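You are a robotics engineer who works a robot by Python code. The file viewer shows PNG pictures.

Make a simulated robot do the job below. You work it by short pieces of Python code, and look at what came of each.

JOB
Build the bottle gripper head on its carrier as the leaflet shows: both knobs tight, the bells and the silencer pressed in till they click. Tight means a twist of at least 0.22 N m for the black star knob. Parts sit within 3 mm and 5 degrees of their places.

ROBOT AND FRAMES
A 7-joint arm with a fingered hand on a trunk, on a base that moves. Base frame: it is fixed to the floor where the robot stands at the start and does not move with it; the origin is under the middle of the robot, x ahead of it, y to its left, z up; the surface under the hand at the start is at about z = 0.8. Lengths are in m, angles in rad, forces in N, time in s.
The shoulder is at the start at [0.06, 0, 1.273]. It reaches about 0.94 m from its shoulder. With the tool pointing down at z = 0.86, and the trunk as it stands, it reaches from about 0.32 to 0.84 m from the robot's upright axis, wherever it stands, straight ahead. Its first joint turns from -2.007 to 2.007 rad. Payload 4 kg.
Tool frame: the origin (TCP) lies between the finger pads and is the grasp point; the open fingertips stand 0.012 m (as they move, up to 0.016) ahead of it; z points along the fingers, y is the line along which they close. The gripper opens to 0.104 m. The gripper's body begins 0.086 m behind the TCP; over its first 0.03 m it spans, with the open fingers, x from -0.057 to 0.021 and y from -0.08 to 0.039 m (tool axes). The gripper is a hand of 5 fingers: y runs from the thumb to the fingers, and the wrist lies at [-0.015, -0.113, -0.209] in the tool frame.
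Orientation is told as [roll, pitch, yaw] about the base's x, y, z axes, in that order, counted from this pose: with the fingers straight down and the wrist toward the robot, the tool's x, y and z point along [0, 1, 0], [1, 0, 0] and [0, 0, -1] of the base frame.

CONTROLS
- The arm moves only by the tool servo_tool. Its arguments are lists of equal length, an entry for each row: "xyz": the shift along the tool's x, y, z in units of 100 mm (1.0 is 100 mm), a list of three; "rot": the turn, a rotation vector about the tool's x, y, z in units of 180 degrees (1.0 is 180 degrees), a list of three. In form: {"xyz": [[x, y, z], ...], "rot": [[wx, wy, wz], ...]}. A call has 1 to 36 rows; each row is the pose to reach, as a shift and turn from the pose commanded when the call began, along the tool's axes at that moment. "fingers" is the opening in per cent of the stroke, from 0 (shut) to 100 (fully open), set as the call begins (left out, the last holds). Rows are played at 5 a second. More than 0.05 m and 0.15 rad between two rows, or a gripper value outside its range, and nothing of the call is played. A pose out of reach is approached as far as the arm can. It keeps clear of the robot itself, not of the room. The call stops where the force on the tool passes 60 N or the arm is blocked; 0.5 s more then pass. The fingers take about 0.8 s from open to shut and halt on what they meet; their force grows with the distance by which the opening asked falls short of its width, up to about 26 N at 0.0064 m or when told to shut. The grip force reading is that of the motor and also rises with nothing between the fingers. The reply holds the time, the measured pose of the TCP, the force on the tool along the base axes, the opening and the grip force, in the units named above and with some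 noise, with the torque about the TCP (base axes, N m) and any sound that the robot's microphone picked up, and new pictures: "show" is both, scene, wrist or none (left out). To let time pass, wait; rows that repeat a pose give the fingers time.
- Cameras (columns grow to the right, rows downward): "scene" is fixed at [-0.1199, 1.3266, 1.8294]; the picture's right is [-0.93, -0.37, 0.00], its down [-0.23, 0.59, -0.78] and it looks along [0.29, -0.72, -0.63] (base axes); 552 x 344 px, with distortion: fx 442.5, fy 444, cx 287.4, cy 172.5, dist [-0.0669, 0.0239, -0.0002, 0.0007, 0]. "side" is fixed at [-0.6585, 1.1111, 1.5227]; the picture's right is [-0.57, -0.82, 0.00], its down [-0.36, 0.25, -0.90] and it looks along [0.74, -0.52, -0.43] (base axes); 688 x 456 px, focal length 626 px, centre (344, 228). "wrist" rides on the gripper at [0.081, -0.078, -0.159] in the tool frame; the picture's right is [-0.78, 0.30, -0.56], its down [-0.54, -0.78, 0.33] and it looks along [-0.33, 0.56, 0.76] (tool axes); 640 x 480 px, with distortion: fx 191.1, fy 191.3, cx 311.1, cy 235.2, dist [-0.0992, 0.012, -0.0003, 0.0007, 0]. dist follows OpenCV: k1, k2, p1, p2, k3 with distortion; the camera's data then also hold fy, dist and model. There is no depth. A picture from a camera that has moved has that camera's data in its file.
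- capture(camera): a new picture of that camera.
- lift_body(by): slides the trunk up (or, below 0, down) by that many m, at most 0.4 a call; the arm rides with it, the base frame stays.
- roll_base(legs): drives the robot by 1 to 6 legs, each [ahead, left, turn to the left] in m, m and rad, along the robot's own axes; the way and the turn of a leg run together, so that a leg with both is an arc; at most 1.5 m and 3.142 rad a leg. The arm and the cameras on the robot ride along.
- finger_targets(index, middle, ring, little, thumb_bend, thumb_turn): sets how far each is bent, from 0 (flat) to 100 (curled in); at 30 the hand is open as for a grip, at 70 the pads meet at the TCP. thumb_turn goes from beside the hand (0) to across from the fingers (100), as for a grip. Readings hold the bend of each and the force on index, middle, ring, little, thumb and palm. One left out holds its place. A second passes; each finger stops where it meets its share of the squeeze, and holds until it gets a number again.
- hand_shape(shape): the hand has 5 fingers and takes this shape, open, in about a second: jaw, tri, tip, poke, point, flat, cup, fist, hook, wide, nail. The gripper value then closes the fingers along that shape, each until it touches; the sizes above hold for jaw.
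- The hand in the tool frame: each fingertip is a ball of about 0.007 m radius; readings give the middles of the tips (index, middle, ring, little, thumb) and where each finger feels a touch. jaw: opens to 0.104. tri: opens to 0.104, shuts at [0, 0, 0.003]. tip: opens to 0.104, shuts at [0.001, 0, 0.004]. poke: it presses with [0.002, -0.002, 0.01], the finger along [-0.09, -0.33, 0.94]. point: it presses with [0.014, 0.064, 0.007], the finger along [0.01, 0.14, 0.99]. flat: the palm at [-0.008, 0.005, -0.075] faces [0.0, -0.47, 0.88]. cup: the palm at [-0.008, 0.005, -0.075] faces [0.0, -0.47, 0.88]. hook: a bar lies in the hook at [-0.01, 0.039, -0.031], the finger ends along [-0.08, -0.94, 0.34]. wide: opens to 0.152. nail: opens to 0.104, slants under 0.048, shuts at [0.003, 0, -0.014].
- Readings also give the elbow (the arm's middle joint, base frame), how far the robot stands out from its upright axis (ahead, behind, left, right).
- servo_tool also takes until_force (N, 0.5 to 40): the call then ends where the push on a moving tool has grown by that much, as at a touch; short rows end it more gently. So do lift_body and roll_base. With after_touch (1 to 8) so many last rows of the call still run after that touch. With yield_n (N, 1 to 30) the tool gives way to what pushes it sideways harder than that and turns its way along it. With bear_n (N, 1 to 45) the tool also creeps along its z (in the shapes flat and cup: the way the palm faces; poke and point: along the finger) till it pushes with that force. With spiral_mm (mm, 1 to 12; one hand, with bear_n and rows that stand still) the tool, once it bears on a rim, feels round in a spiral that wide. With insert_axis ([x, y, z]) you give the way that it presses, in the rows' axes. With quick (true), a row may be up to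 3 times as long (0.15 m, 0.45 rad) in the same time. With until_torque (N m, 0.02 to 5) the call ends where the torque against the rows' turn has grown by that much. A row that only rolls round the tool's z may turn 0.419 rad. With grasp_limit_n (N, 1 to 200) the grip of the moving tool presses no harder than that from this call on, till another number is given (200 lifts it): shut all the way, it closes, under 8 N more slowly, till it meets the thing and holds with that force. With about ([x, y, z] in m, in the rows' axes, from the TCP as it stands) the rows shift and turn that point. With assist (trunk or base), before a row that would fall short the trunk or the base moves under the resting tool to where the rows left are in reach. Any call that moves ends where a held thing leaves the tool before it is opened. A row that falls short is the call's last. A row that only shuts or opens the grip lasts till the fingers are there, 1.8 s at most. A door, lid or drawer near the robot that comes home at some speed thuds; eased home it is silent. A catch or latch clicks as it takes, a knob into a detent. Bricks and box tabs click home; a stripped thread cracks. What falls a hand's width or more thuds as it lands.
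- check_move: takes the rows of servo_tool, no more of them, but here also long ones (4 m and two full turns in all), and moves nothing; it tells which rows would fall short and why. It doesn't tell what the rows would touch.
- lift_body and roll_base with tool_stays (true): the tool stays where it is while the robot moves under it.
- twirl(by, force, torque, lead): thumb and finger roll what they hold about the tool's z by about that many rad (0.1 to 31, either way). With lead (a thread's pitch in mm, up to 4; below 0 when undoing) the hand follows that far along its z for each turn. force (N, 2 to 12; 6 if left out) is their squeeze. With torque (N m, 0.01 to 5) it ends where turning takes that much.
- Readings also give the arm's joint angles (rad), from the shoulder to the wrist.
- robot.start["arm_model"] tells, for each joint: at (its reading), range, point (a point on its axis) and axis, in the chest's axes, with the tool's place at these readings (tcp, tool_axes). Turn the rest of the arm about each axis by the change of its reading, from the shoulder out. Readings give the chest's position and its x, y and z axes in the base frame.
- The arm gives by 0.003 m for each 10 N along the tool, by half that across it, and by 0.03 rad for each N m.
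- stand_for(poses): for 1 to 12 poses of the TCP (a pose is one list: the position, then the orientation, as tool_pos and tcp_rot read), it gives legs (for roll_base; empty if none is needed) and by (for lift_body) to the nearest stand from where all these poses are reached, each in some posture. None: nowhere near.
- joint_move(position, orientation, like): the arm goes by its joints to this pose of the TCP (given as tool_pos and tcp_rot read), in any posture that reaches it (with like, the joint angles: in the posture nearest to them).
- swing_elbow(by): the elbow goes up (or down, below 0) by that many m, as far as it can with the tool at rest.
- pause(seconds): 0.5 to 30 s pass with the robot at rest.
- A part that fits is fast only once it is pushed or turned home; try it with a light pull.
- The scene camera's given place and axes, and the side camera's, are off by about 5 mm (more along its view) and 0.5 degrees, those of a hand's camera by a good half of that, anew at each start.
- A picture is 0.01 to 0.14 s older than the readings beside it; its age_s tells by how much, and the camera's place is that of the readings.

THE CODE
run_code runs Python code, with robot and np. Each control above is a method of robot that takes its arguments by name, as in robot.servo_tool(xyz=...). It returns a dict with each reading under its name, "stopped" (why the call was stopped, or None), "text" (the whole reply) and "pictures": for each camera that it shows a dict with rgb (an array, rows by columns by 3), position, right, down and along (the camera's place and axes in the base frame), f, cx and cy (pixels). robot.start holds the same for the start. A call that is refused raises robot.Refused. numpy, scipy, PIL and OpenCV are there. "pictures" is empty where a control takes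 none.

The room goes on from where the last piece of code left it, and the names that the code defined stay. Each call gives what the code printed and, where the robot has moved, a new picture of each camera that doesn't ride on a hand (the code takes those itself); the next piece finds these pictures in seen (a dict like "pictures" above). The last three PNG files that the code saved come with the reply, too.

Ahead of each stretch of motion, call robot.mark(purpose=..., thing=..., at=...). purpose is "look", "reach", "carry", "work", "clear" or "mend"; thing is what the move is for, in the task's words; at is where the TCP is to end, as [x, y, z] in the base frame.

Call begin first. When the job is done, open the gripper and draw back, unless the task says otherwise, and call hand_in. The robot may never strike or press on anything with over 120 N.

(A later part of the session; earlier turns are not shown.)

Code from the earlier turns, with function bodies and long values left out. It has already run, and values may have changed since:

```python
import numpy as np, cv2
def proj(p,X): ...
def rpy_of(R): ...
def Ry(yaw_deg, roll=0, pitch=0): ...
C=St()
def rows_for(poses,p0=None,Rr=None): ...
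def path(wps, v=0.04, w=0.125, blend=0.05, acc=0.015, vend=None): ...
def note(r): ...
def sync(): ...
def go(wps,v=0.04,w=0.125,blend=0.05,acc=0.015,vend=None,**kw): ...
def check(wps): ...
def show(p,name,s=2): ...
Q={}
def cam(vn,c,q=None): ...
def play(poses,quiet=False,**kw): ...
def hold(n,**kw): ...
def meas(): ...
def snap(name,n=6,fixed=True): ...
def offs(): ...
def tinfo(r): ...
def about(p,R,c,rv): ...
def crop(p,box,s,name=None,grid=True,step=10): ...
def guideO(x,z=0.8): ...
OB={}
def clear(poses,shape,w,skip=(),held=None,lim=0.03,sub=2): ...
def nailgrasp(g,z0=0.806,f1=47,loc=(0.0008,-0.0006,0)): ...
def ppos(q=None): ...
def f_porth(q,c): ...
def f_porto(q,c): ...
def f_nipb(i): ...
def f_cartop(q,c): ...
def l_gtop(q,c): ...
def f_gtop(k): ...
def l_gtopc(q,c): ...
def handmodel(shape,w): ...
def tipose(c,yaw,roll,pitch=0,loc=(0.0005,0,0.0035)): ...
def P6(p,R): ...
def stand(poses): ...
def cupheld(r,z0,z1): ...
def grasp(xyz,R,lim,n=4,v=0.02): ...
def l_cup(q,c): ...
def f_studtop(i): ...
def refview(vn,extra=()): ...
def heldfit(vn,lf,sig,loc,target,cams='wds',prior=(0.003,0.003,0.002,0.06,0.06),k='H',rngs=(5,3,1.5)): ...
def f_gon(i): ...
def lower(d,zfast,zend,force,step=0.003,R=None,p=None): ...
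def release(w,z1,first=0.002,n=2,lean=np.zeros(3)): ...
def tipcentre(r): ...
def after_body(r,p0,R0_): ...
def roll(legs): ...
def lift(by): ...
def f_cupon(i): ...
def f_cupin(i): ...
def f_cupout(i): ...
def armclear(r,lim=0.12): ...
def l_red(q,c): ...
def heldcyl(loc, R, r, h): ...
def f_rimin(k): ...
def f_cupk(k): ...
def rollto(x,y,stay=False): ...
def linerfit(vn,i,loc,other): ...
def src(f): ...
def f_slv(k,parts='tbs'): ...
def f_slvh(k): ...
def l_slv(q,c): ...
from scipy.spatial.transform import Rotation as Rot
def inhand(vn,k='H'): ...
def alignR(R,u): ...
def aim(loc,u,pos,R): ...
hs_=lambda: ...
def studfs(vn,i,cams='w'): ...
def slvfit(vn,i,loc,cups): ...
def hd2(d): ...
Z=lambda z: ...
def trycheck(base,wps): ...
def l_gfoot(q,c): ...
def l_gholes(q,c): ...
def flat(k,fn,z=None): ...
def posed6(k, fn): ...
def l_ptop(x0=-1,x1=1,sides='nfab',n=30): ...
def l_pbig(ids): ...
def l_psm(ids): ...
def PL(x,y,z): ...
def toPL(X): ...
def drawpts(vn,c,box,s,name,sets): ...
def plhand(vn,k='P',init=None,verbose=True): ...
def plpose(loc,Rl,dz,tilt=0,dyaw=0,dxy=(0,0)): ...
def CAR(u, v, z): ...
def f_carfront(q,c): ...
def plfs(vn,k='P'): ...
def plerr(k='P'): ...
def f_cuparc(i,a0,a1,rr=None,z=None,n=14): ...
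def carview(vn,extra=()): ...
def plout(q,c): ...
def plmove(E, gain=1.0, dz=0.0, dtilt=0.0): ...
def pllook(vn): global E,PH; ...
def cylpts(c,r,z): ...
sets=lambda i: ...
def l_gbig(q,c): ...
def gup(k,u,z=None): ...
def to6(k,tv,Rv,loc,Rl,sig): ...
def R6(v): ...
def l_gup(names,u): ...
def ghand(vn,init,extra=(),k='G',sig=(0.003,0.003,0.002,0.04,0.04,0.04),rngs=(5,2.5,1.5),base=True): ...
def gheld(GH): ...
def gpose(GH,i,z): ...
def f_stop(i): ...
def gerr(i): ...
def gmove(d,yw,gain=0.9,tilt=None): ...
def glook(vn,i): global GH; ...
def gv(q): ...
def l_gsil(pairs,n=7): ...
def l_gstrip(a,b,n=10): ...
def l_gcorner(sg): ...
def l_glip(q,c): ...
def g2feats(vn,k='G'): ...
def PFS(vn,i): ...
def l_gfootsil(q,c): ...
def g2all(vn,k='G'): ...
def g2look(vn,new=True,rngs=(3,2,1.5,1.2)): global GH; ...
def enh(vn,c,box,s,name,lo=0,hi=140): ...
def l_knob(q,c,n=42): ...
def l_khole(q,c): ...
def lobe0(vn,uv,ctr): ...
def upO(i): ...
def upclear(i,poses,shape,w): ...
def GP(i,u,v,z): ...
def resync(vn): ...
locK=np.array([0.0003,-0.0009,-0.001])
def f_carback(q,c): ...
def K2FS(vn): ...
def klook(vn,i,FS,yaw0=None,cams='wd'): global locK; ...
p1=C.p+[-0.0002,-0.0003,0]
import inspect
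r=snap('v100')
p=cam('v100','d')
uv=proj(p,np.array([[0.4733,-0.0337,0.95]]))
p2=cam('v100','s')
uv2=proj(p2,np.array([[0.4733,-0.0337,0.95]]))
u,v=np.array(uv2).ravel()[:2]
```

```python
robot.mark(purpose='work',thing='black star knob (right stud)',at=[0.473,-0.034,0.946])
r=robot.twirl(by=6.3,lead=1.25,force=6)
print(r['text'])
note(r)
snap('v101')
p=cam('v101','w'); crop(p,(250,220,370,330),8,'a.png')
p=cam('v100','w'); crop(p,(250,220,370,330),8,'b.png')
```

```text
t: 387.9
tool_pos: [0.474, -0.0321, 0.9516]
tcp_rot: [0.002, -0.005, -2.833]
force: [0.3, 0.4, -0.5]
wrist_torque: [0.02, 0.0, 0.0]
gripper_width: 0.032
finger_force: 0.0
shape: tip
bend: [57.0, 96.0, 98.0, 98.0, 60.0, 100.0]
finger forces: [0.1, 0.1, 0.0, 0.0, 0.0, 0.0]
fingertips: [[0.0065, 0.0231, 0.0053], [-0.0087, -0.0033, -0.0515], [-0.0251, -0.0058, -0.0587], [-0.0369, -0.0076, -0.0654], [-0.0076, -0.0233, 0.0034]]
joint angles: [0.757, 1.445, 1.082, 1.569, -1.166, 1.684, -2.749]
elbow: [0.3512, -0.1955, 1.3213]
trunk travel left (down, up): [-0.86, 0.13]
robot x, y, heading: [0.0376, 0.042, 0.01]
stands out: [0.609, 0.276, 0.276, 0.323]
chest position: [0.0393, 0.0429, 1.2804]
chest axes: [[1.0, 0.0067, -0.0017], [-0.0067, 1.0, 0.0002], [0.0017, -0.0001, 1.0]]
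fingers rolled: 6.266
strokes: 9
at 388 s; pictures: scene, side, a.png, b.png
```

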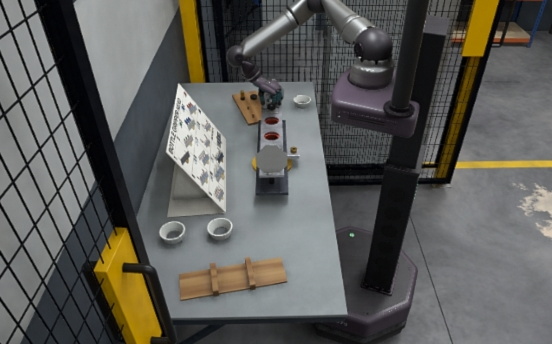

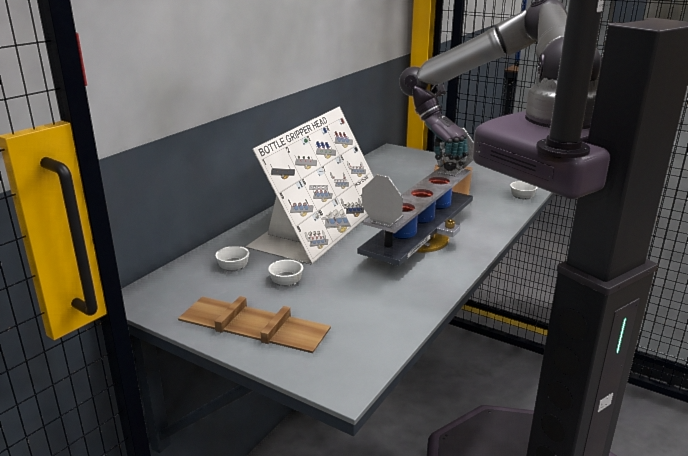

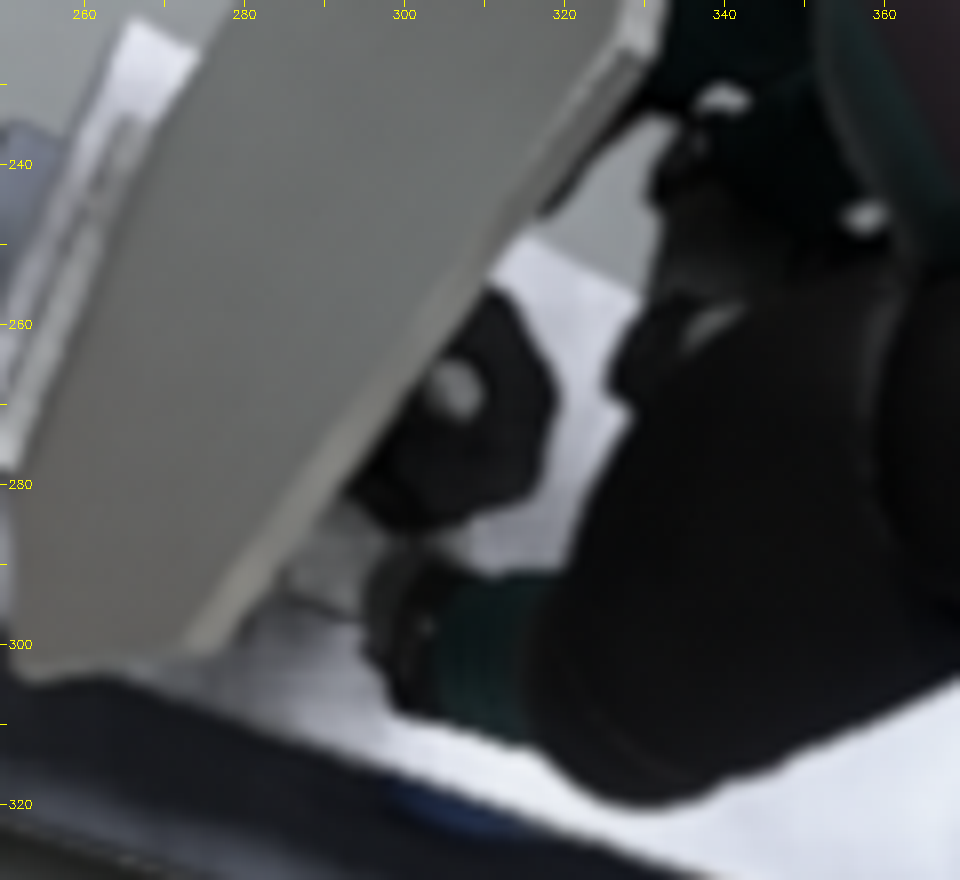

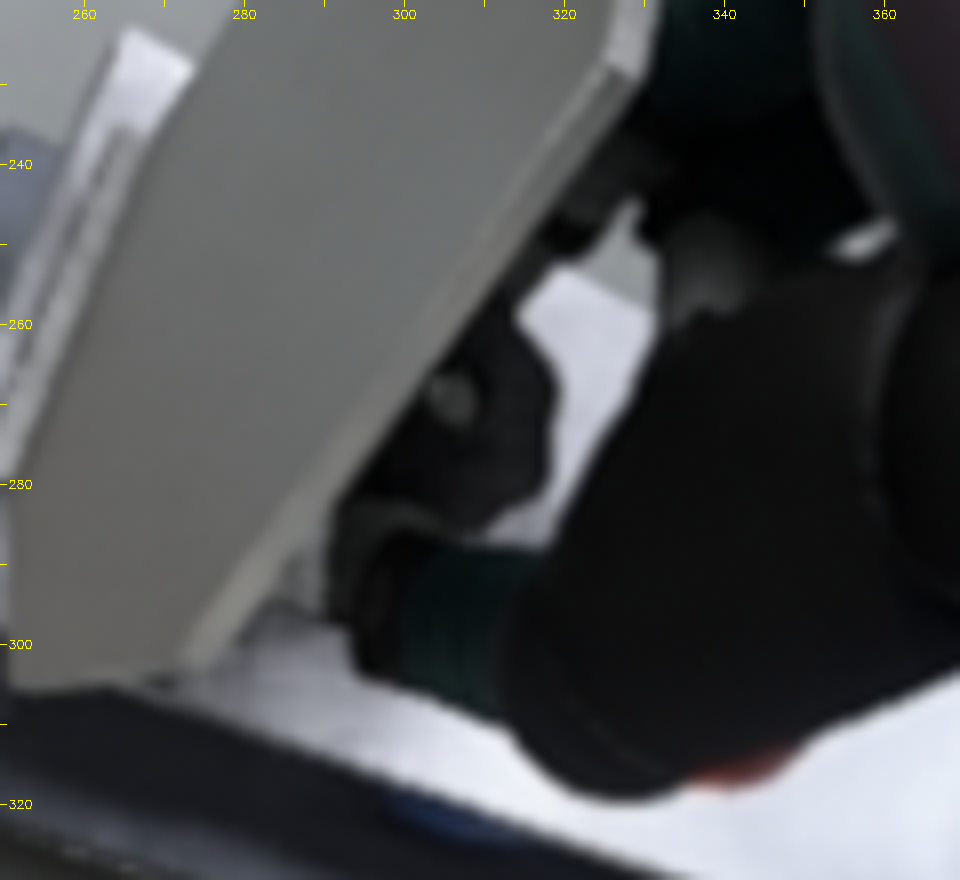

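```python
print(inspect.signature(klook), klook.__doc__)
try:
    print(klook('v101',2,K2FS,198))
except Exception as e:
    import traceback; traceback.print_exc()
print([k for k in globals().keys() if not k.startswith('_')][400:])
```

```text
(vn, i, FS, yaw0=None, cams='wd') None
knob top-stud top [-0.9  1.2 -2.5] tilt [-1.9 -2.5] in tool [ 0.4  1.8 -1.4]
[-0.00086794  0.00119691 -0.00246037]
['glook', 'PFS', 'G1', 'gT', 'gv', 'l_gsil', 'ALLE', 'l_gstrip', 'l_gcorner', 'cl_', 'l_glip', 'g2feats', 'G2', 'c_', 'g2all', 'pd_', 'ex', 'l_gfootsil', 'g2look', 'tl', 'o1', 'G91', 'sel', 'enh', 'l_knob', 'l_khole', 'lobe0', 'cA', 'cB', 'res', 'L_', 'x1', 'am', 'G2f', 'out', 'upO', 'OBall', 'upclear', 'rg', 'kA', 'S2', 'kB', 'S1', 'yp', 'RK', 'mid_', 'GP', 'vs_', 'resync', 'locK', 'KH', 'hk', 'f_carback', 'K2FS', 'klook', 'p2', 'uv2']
at 388 s; pictures: a.png, c.png, b.png
```

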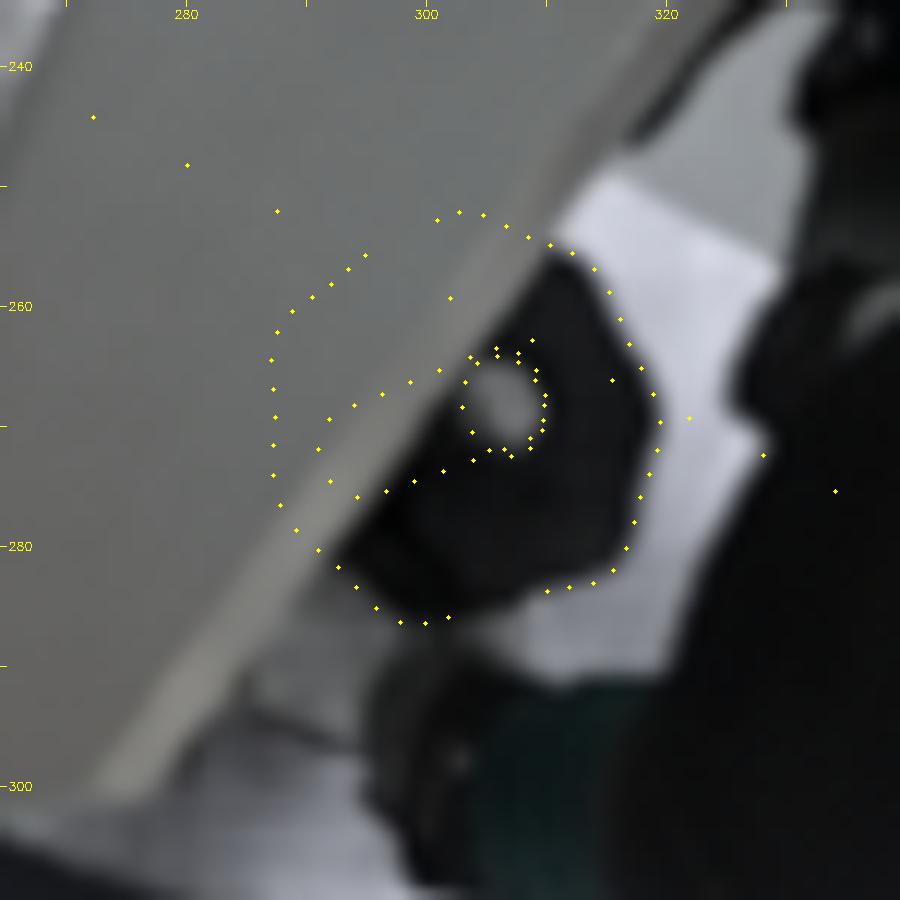

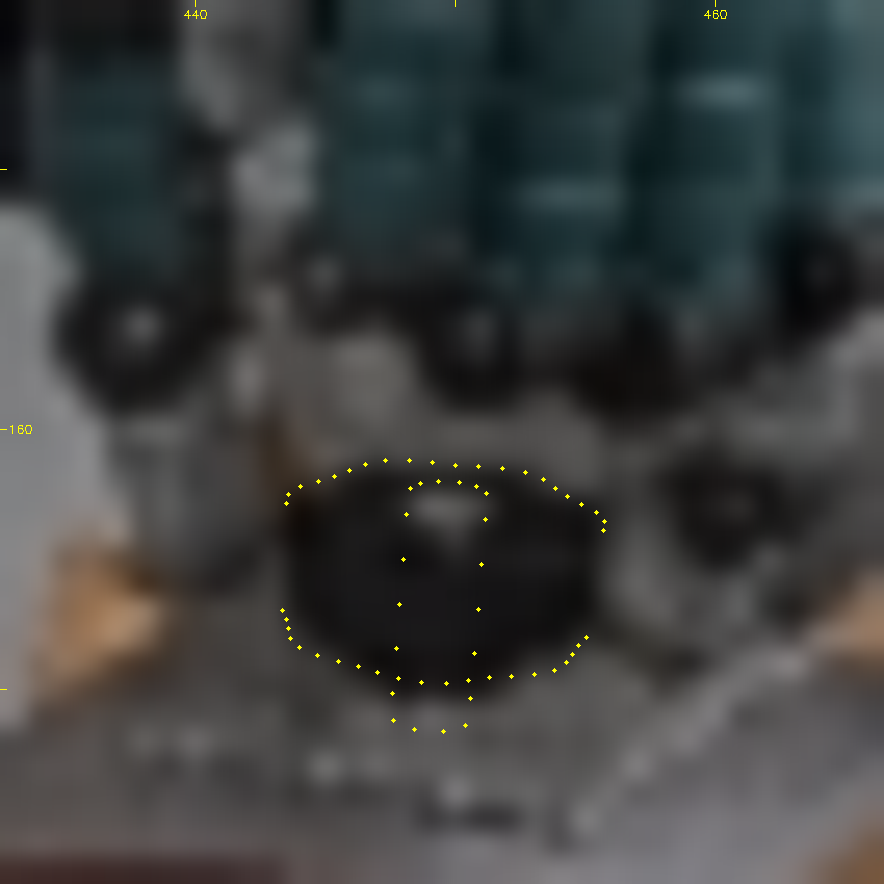

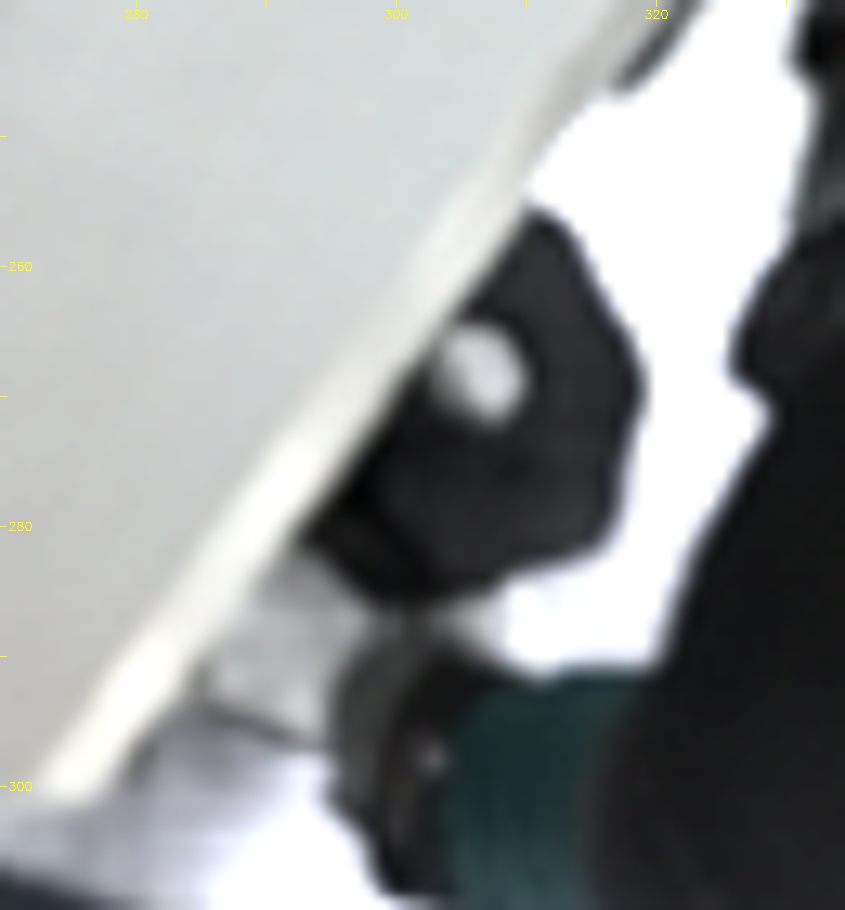

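```python
r=robot.twirl(by=21,lead=1.25,force=6,torque=0.07)
print(r['text'])
note(r)
snap('v102')
print(klook('v102',2,K2FS,198))
```

```text
t: 426.0
tool_pos: [0.4741, -0.0325, 0.947]
tcp_rot: [0.002, -0.005, -2.833]
force: [-1.1, -0.3, -0.5]
mean force: [-0.39, 0.65, -0.05]
wrist_torque: [-0.02, -0.02, 0.02]
gripper_width: 0.0382
finger_force: 0.2
shape: tip
bend: [55.0, 95.0, 97.0, 98.0, 55.0, 100.0]
finger forces: [0.0, 0.0, 0.0, 0.0, 0.1, 0.0]
fingertips: [[-0.0009, 0.0265, 0.0035], [-0.0083, -0.0028, -0.0518], [-0.0236, -0.0072, -0.0585], [-0.0357, -0.0068, -0.0656], [0.0014, -0.026, 0.0035]]
joint angles: [0.756, 1.45, 1.077, 1.567, -1.169, 1.681, -2.749]
elbow: [0.351, -0.1935, 1.3236]
trunk travel left (down, up): [-0.86, 0.13]
robot x, y, heading: [0.0376, 0.042, 0.01]
stands out: [0.609, 0.276, 0.276, 0.322]
chest position: [0.0393, 0.0429, 1.2804]
chest axes: [[1.0, 0.0067, -0.0017], [-0.0067, 1.0, 0.0001], [0.0017, -0.0001, 1.0]]
fingers rolled: 13.439
strokes: 18
stopped: the twist at the wrist rose to the torque asked for
knob top-stud top [-0.6  1.1 -5.7] tilt [-4.1 -1.4] in tool [ 0.6  1.3 -1.4]
[-0.00058886  0.00113451 -0.00573914]
at 426 s; pictures: scene, side, a.png, c.png, b.png
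```

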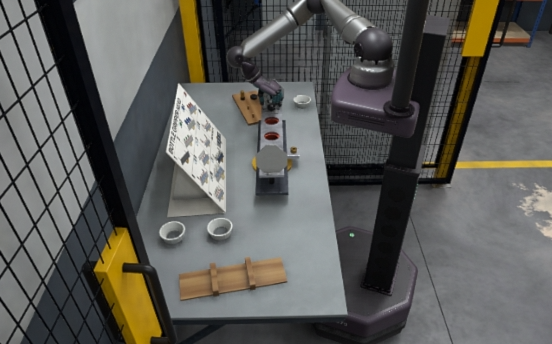

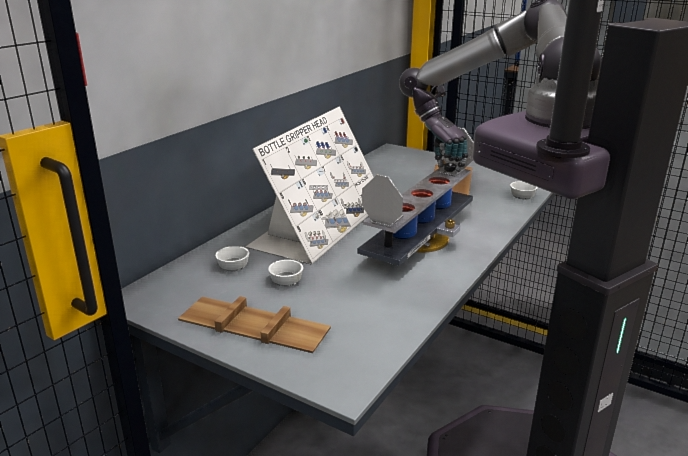

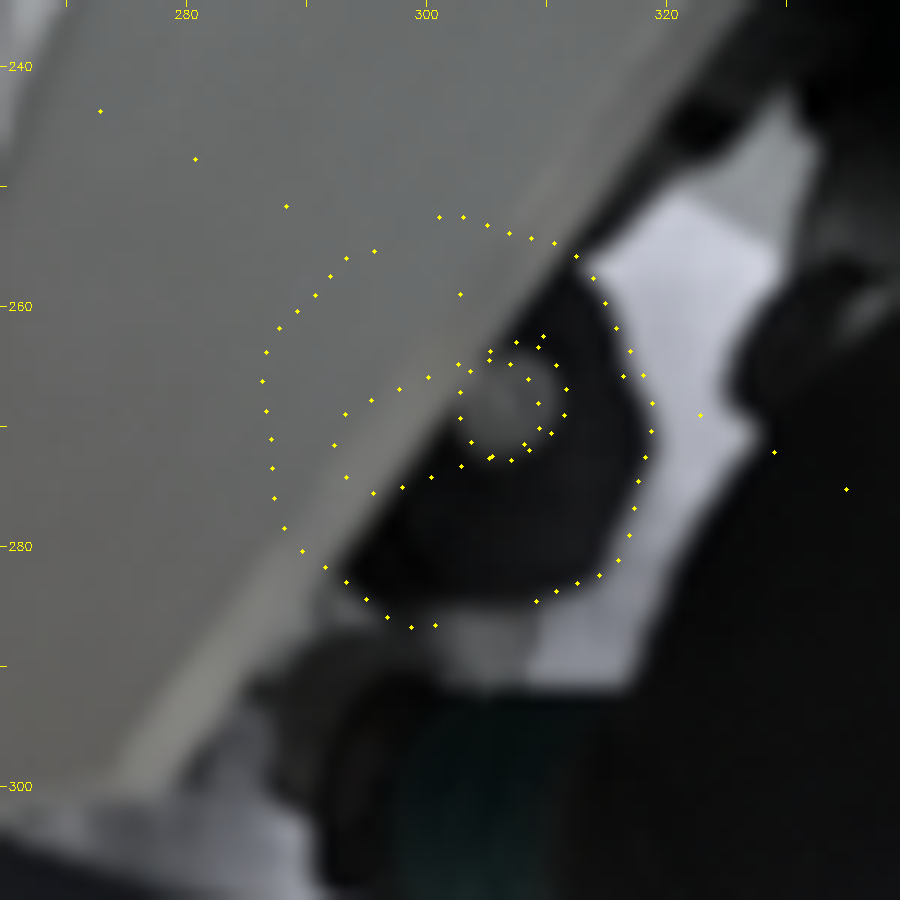

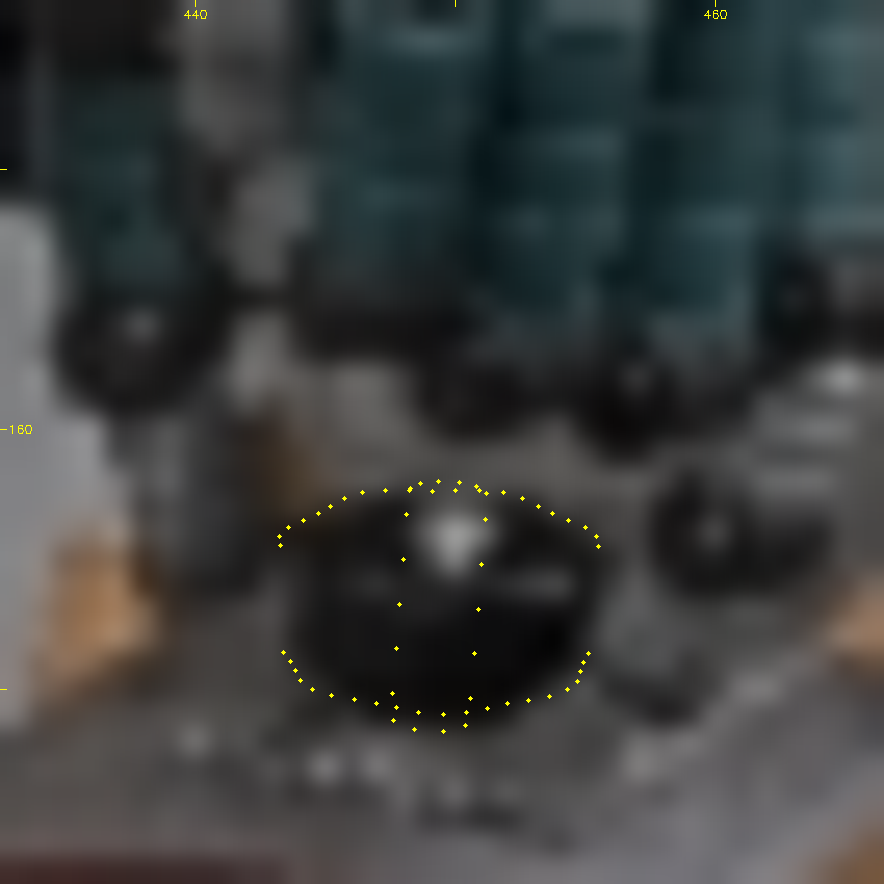

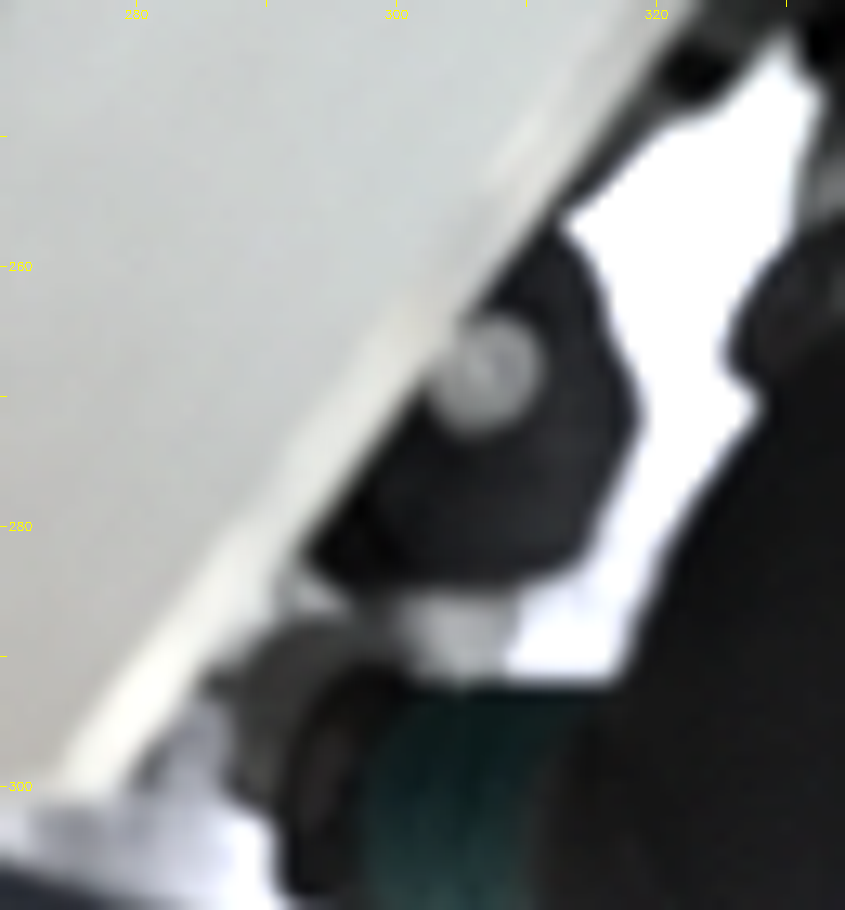

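```python
print(C.p, rpy_of(C.R))
print(meas()[0], offs())
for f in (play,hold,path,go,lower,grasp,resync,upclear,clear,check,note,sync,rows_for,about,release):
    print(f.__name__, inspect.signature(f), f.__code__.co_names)
```

```text
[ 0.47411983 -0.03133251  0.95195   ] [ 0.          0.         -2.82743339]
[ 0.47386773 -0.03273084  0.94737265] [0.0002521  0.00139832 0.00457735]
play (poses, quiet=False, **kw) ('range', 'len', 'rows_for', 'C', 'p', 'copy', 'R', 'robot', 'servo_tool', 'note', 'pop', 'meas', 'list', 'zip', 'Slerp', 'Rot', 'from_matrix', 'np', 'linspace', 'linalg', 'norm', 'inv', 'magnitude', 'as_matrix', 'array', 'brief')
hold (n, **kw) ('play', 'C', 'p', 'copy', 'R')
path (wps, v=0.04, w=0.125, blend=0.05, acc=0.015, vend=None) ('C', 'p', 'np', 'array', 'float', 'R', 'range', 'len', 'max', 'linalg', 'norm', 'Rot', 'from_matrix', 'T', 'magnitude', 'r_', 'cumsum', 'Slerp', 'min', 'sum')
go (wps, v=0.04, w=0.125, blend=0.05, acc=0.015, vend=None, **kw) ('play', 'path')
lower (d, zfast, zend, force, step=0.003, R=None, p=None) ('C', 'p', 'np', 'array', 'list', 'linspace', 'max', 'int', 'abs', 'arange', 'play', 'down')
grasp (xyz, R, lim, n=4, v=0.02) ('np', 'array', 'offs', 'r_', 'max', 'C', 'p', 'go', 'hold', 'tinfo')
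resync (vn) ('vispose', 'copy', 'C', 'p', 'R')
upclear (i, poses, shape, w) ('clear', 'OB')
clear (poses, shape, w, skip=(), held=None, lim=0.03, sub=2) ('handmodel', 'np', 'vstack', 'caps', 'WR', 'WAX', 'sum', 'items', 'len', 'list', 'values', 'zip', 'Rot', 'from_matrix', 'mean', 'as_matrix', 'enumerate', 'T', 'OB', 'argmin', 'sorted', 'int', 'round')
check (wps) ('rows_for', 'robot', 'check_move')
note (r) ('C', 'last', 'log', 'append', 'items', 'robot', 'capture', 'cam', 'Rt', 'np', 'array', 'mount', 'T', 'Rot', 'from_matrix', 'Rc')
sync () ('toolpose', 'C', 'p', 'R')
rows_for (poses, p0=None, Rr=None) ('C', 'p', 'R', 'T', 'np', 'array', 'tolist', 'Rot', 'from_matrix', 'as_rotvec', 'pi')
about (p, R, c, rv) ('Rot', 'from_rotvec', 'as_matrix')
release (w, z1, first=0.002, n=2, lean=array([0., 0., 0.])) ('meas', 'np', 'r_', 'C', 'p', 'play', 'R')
at 426 s; pictures: none, as the robot has not moved
```

```python
resync('v102'); print(C.p, np.degrees(rpy_of(C.R)))
r=hold(5,fingers=0,grasp_limit_n=20)
print(r['text'])
```

```text
[ 0.47595271 -0.03172582  0.94640035] [ 1.37627908e-01 -1.70095640e-01 -1.62421938e+02]
t 428.5 pos [0.4739, -0.0324, 0.9468] cam [0.4731, -0.0332, 0.948] rot [0.002, -0.006, -2.831] F [-0.9, 1.0, 0.4] T [0.0, 0.01, 0.03] w 0.0285 gf 8.8 [7.9, 0.0, 0.0, 0.0, 7.2, 0.0]  
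    ['mean force: [-0.47, 0.47, 0.12]', 'touch: [[0.0006, 0.0178, 0.0033], -, -, -, [0.0022, -0.0162, 0.0035]]']
t: 428.5
tool_pos: [0.4739, -0.0324, 0.9468]
tcp_rot: [0.002, -0.006, -2.831]
force: [-0.9, 1.0, 0.4]
mean force: [-0.47, 0.47, 0.12]
wrist_torque: [0.0, 0.01, 0.03]
gripper_width: 0.0285
finger_force: 8.8
shape: tip
bend: [58.0, 100.0, 100.0, 100.0, 59.0, 100.0]
finger forces: [7.9, 0.0, 0.0, 0.0, 7.2, 0.0]
fingertips: [[0.0003, 0.0216, 0.0038], [-0.0084, -0.0033, -0.0592], [-0.025, -0.0041, -0.0645], [-0.0364, -0.0052, -0.0703], [0.0001, -0.0202, 0.0034]]
touch: [[0.0006, 0.0178, 0.0033], -, -, -, [0.0022, -0.0162, 0.0035]]
joint angles: [0.756, 1.45, 1.077, 1.566, -1.169, 1.681, -2.749]
elbow: [0.351, -0.1935, 1.3236]
joints allow a turn about the tool's z of: [6.283, -0.349]
trunk travel left (down, up): [-0.86, 0.13]
robot x, y, heading: [0.0376, 0.0419, 0.01]
stands out: [0.608, 0.276, 0.276, 0.322]
chest position: [0.0391, 0.043, 1.2804]
chest axes: [[1.0, 0.0067, -0.0016], [-0.0067, 1.0, 0.0], [0.0016, 0.0, 1.0]]
at 429 s; pictures: scene, side
```

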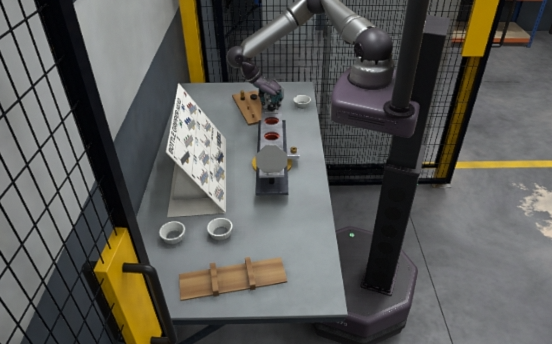

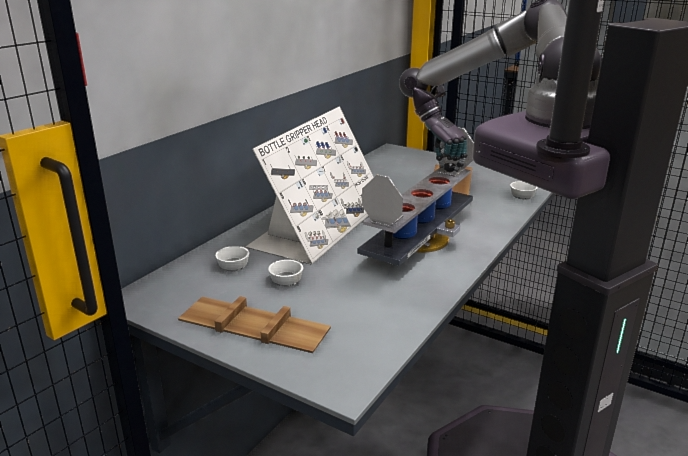

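```python
def twist(deg,step,tq,c_tool=(0.0003,0.0007,0.0),**kw):
    c=C.p+C.R@np.array(c_tool)
    n=int(round(abs(deg)/step))
    ps=[about(C.p,C.R,c,np.array([0,0,-np.radians(deg)*(i+1)/n])) for i in range(n)]
    return ps
ps=twist(26,1.0,0.3)
print(ps[-1][0],np.degrees(rpy_of(ps[-1][1])))
print(upclear(2,ps,'tip',0.03))
print(check([ps[-1]]).split('\n')[0])
r=play(ps,until_torque=0.29,fingers=0,grasp_limit_n=200)
print(r['text'])
```

```text
[ 0.47611239 -0.03202898  0.94640035] [ 1.37627908e-01 -1.70095640e-01  1.71578062e+02]
(10, 'thumb')
every row is in reach
t 436.0 pos [0.4755, -0.0321, 0.9478] cam [0.4742, -0.0339, 0.9466] rot [-0.001, -0.009, 3.013] F [1.9, -1.9, -0.2] T [-0.02, 0.01, 0.16] w 0.0245 gf 26.0 [23.2, 0.1, 0.1, 0.1, 25.0, 0.0]  
    ['touch: [[0.0014, 0.016, 0.0043], -, -, -, [0.0018, -0.0147, 0.0029]]']
t: 436.0
tool_pos: [0.4755, -0.0321, 0.9478]
tcp_rot: [-0.001, -0.009, 3.013]
force: [1.9, -1.9, -0.2]
wrist_torque: [-0.02, 0.01, 0.16]
gripper_width: 0.0245
finger_force: 26.0
shape: tip
bend: [60.0, 100.0, 100.0, 100.0, 60.0, 100.0]
finger forces: [23.2, 0.1, 0.1, 0.1, 25.0, 0.0]
fingertips: [[0.0016, 0.0199, 0.0046], [-0.0084, -0.0033, -0.0592], [-0.025, -0.0041, -0.0645], [-0.0364, -0.0052, -0.0703], [0.0036, -0.0205, 0.0027]]
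touch: [[0.0014, 0.016, 0.0043], -, -, -, [0.0018, -0.0147, 0.0029]]
joint angles: [0.836, 1.484, 1.098, 1.496, -1.012, 1.616, -2.491]
elbow: [0.3333, -0.2158, 1.3116]
joints allow a turn about the tool's z of: [6.283, -0.873]
trunk travel left (down, up): [-0.86, 0.13]
robot x, y, heading: [0.0376, 0.0419, 0.01]
stands out: [0.618, 0.276, 0.276, 0.341]
chest position: [0.0401, 0.0409, 1.2828]
chest axes: [[1.0, 0.0066, -0.0019], [-0.0066, 1.0, 0.0006], [0.0019, -0.0005, 1.0]]
at 436 s; pictures: scene, side
```

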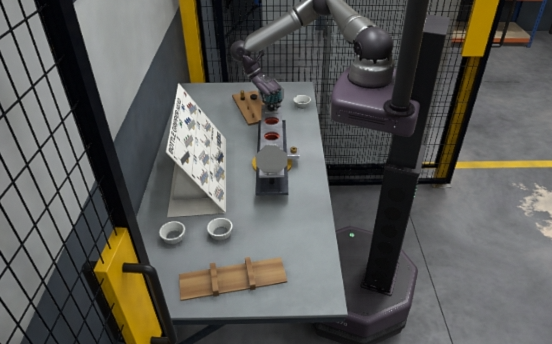

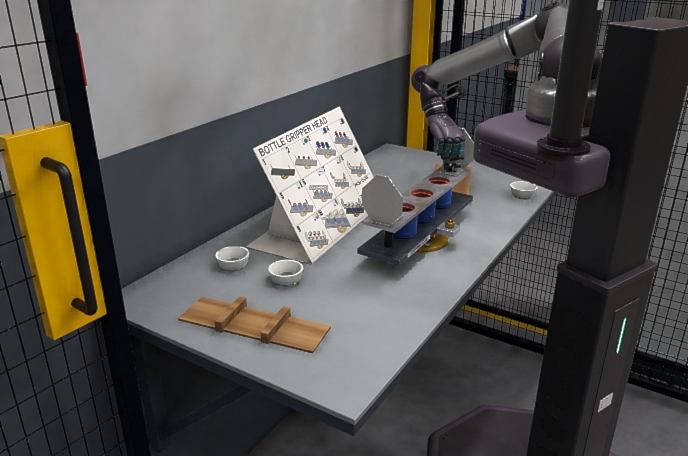

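```python
back=twist(-45,5.0,0)
print(np.degrees(rpy_of(back[-1][1])), upclear(2,back,'tip',0.044), check([back[-1]]).split('\n')[0])
ps=[(C.p.copy(),C.R.copy())]*2+back
r=play(ps,fingers=42)
snap('v103')
print(klook('v103',2,K2FS,198))
```

```text
[ 1.37627908e-01 -1.70095640e-01 -1.43421938e+02] (11, 'thumb') every row is in reach
t 439.3 pos [0.4759, -0.0332, 0.9458] cam [0.4722, -0.0323, 0.9469] rot [-0.006, -0.006, -2.501] F [-0.3, 0.5, 0.0] T [0.02, -0.04, 0.01] w 0.0442 gf 0.0 [0.1, 0.1, 0.0, 0.0, 0.0, 0.0]  
knob top-stud top [-0.2  0.6 -6.1] tilt [-1.5 -2.2] in tool [-0.1  1.6 -1.5]
[-0.00016493  0.00057135 -0.0061443 ]
at 439 s; pictures: scene, side, a.png, c.png, b.png
```

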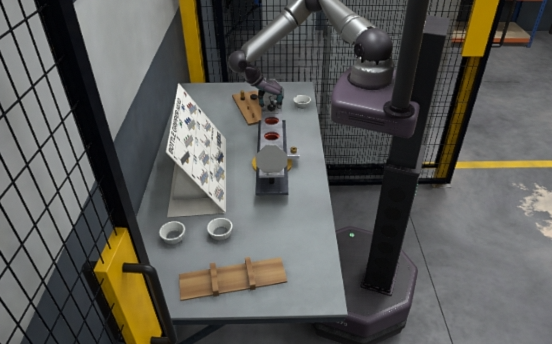

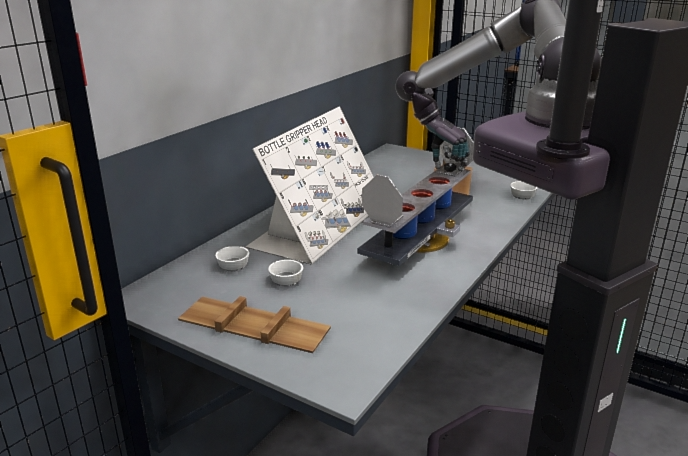

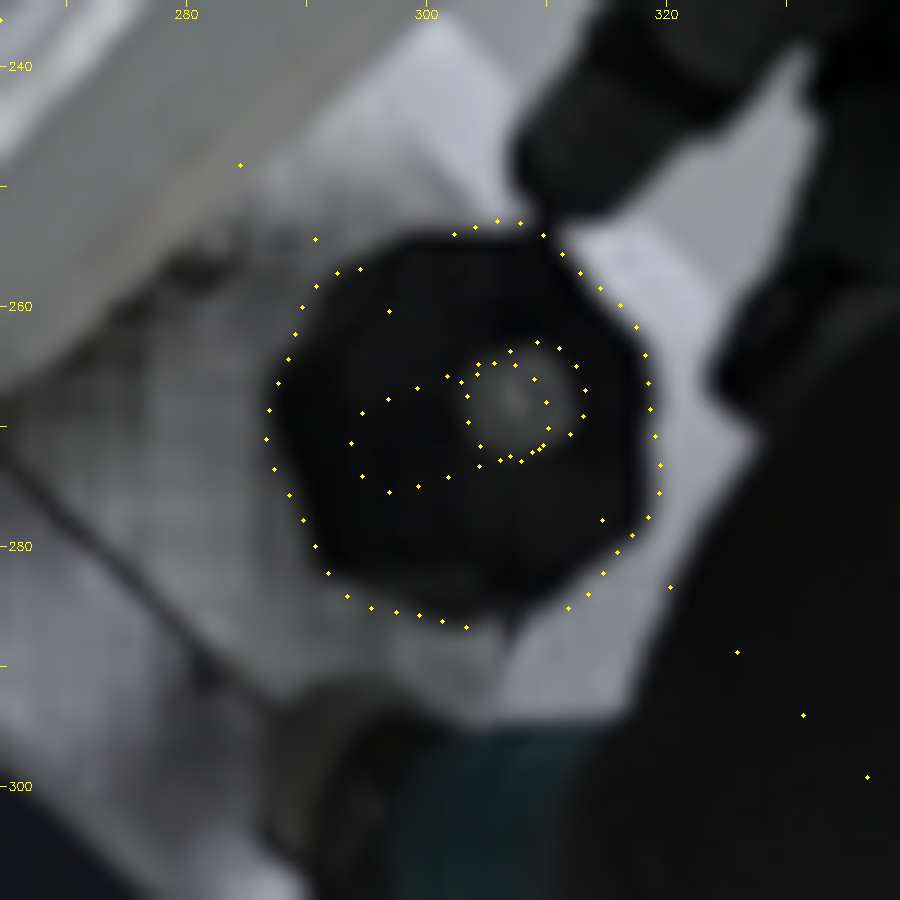

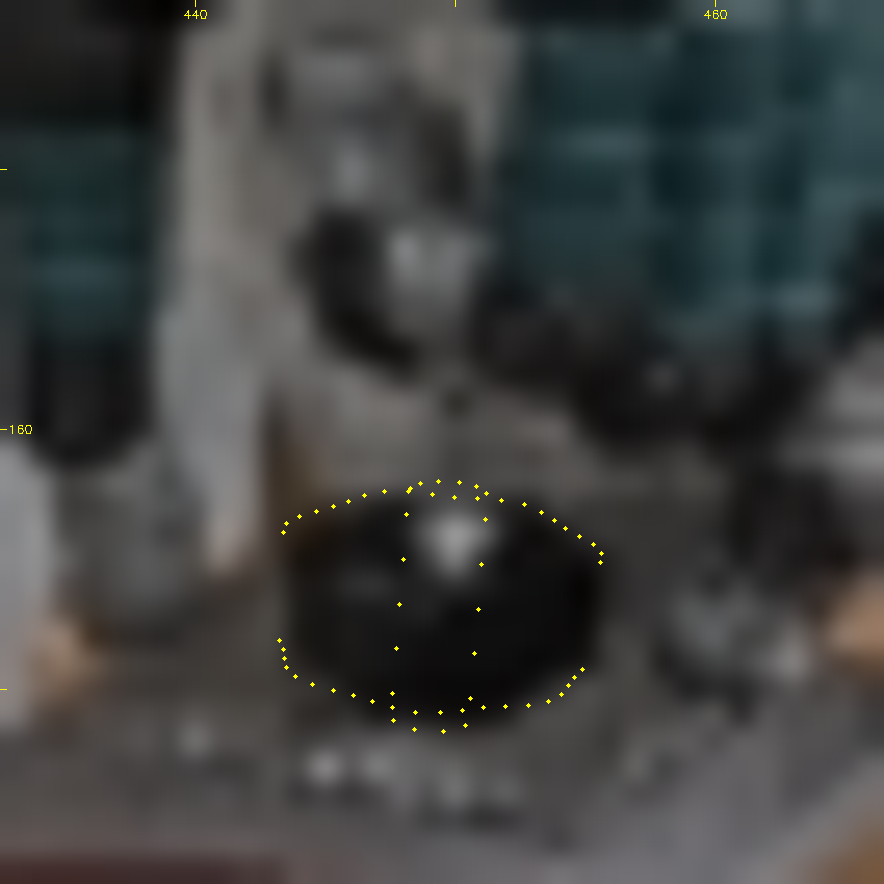

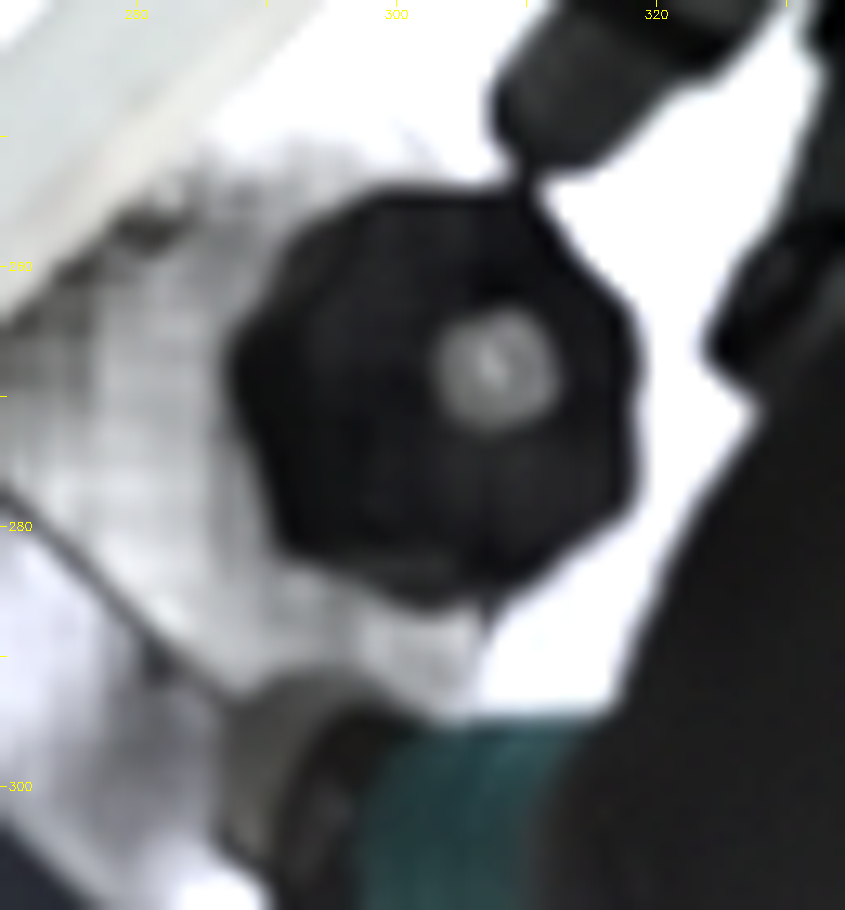

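```python
hold(4,fingers=0,grasp_limit_n=200)
ps=twist(45,1.5,0.3,c_tool=(0,0.001,0))
r=play(ps,until_torque=0.30)
print(r['text'])
```

```text
t 441.4 pos [0.476, -0.0335, 0.9458] cam [0.4723, -0.0326, 0.9469] rot [-0.006, -0.006, -2.5] F [-0.5, -0.2, 0.5] T [-0.06, 0.0, -0.01] w 0.0229 gf 26.0 [25.5, 0.0, 0.1, 0.0, 25.0, 0.0]  
    ['mean force: [-0.79, -0.2, -0.04]', 'touch: [[0.0001, 0.0159, 0.0039], -, -, -, [-0.0001, -0.0157, 0.0033]]']
t 445.8 pos [0.4756, -0.0339, 0.9469] cam [0.4723, -0.0337, 0.9473] rot [0.002, -0.005, -2.772] F [1.0, -1.7, -0.2] T [0.0, -0.03, 0.29] w 0.0223 gf 26.1 [25.9, 0.0, 0.0, 0.0, 25.9, 0.0] STOP: stopped in row 12: the torque grew by the amount asked; the commanded pose is now the measured one
    ['touch: [[0.0, 0.016, 0.0041], -, -, -, [-0.001, -0.0153, 0.0033]]']
t: 445.8
tool_pos: [0.4756, -0.0339, 0.9469]
tcp_rot: [0.002, -0.005, -2.772]
force: [1.0, -1.7, -0.2]
wrist_torque: [0.0, -0.03, 0.29]
gripper_width: 0.0223
finger_force: 26.1
shape: tip
bend: [60.0, 100.0, 100.0, 100.0, 62.0, 100.0]
finger forces: [25.9, 0.0, 0.0, 0.0, 25.9, 0.0]
fingertips: [[0.0004, 0.0189, 0.0038], [-0.0073, -0.0018, -0.0577], [-0.0252, -0.0046, -0.0657], [-0.0366, -0.0044, -0.0705], [-0.0022, -0.0196, 0.0029]]
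touch: [[0.0, 0.016, 0.0041], -, -, -, [-0.001, -0.0153, 0.0033]]
joint angles: [0.747, 1.44, 1.063, 1.583, -1.189, 1.674, -2.787]
elbow: [0.3499, -0.1889, 1.3248]
joints allow a turn about the tool's z of: [6.283, -0.349]
trunk travel left (down, up): [-0.859, 0.131]
robot x, y, heading: [0.0376, 0.0419, 0.01]
stands out: [0.605, 0.276, 0.276, 0.32]
chest position: [0.04, 0.0434, 1.2793]
chest axes: [[1.0, 0.0067, -0.0019], [-0.0067, 1.0, 0.0003], [0.0019, -0.0003, 1.0]]
stopped in row 12: the torque grew by the amount asked; the commanded pose is now the measured one
at 446 s; pictures: scene, side
```

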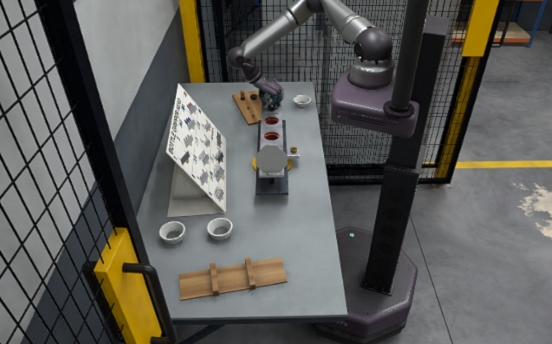

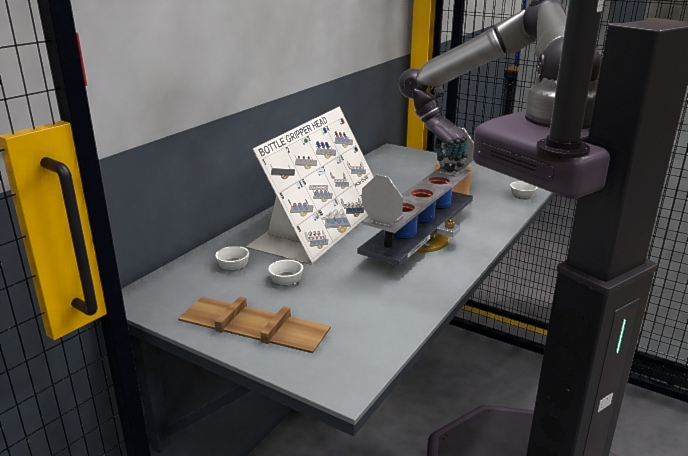

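```python
T=[]
for i in range(8):
    rr=robot.capture(camera='wrist')
    T.append(rr.get('wrist_torque'))
print(T); print(rr['text'][:300])
```

```text
[None, None, None, None, None, None, None, None]
taken
at 446 s; pictures: none, as the robot has not moved
```

```python
r=robot.pause(seconds=0.5); note(r); print(r['wrist_torque'], r['force'], r.get('mean force'))
print(C.p, np.degrees(rpy_of(C.R)))
print(Q['KB'], Q.get('KA'), locK)
print(OB.keys())
```

```text
[-0.03, -0.02, 0.36] [1.0, -2.1, 1.2] [0.5, -1.86, -0.11]
[ 0.47588902 -0.03180065  0.94640035] [ 1.37627908e-01 -1.70095640e-01 -1.58871938e+02]
[ 6.67787853e-01 -2.70446586e-01  8.26841945e-01 -2.61877705e-07
 -4.49267619e-07  1.18293867e+00] [ 6.09128029e-01 -2.03920573e-01  8.29301546e-01 -7.72629644e-08
  5.40744441e-07  3.02813457e-01] [-8.67745843e-05  1.55894867e-03 -1.47940774e-03]
dict_keys(['table', 'wall', 'carrier', 'port', 'stud1', 'stud2', 'nip1', 'nip2', 'nip3', 'whiteA', 'whiteB', 'whiteR', 'knobB', 'sil', 'rest', 'leaflet', 'fence', 'cup1', 'cup2', 'cup3', 'slv2', 'slv1', 'plate', 'gd1', 'gd2', 'up1', 'up2', 'pegA', 'pegB'])
at 446 s; pictures: scene, side
```

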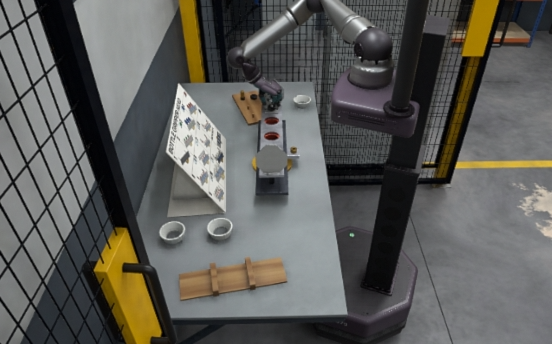

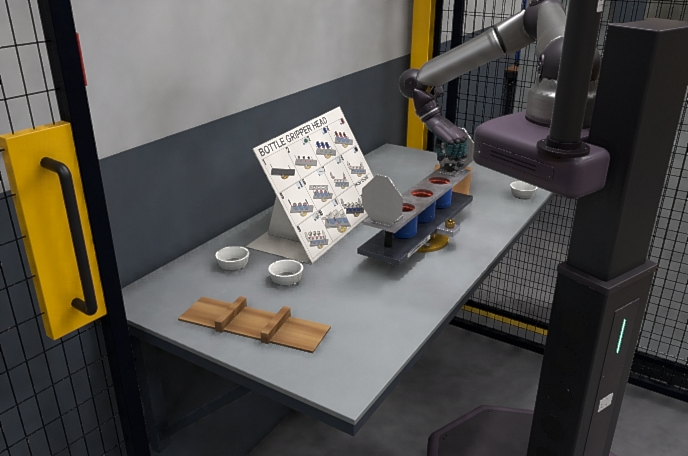

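```python
print(Q['sil'], OB['sil'], OB['knobB'])
kb=Q['KB'][:3]
for yw in (-40,-25,-10,0,16,30,45,60,75,90,110):
    R=Ry(yw)
    ps=[(np.r_[kb[:2],0.827],R)]*2
    print(yw, clear(ps,'tip',0.05,skip=('knobB','table'),lim=0.05), check([(np.r_[kb[:2],0.827],R)]).split('\n')[0][:80])
```

```text
[ 0.71154226 -0.25016421] <function cylO.<locals>.<lambda> at 0x7f246c859940> <function cylO.<locals>.<lambda> at 0x7f246c702700>
-40 [('sil', 26, 'index', 0), ('pegB', 47, 'thumb', 0)] would fall short: row 1 (row 1: joint 7 at its end (1 is at the shoulder); short
-25 [('sil', 16, 'index', 0)] would fall short: row 1 (row 1: joint 7 at its end (1 is at the shoulder); short
-10 [('sil', 6, 'index', 0)] would fall short: row 1 (row 1: joint 6, 7 at its end (1 is at the shoulder); sh
0 [('sil', -1, 'index', 0)] would fall short: row 1 (row 1: joint 7 at its end (1 is at the shoulder); short
16 [('sil', -9, 'index', 0)] would fall short: row 1 (row 1: joint 7 at its end (1 is at the shoulder); short
30 [('sil', -6, 'index', 0.5)] every row is in reach
45 [('sil', 3, 'index', 0.5)] every row is in reach
60 [('sil', 2, 'ring', 0), ('pegB', 49, 'index', 0)] would fall short: row 1 (row 1: joint 4 at its end (1 is at the shoulder); short
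75 [('sil', 0, 'ring', 0), ('pegB', 42, 'index', 0)] would fall short: row 1 (row 1: joint 4 at its end (1 is at the shoulder); short
90 [('sil', 3, 'ring', 0), ('pegB', 37, 'index', 0)] would fall short: row 1 (row 1: joint 4 at its end (1 is at the shoulder); short
110 [('sil', 9, 'ring', 0), ('pegB', 38, 'index', 0)] would fall short: row 1 (row 1: joint 4 at its end (1 is at the shoulder); short
at 446 s; pictures: scene, side
```

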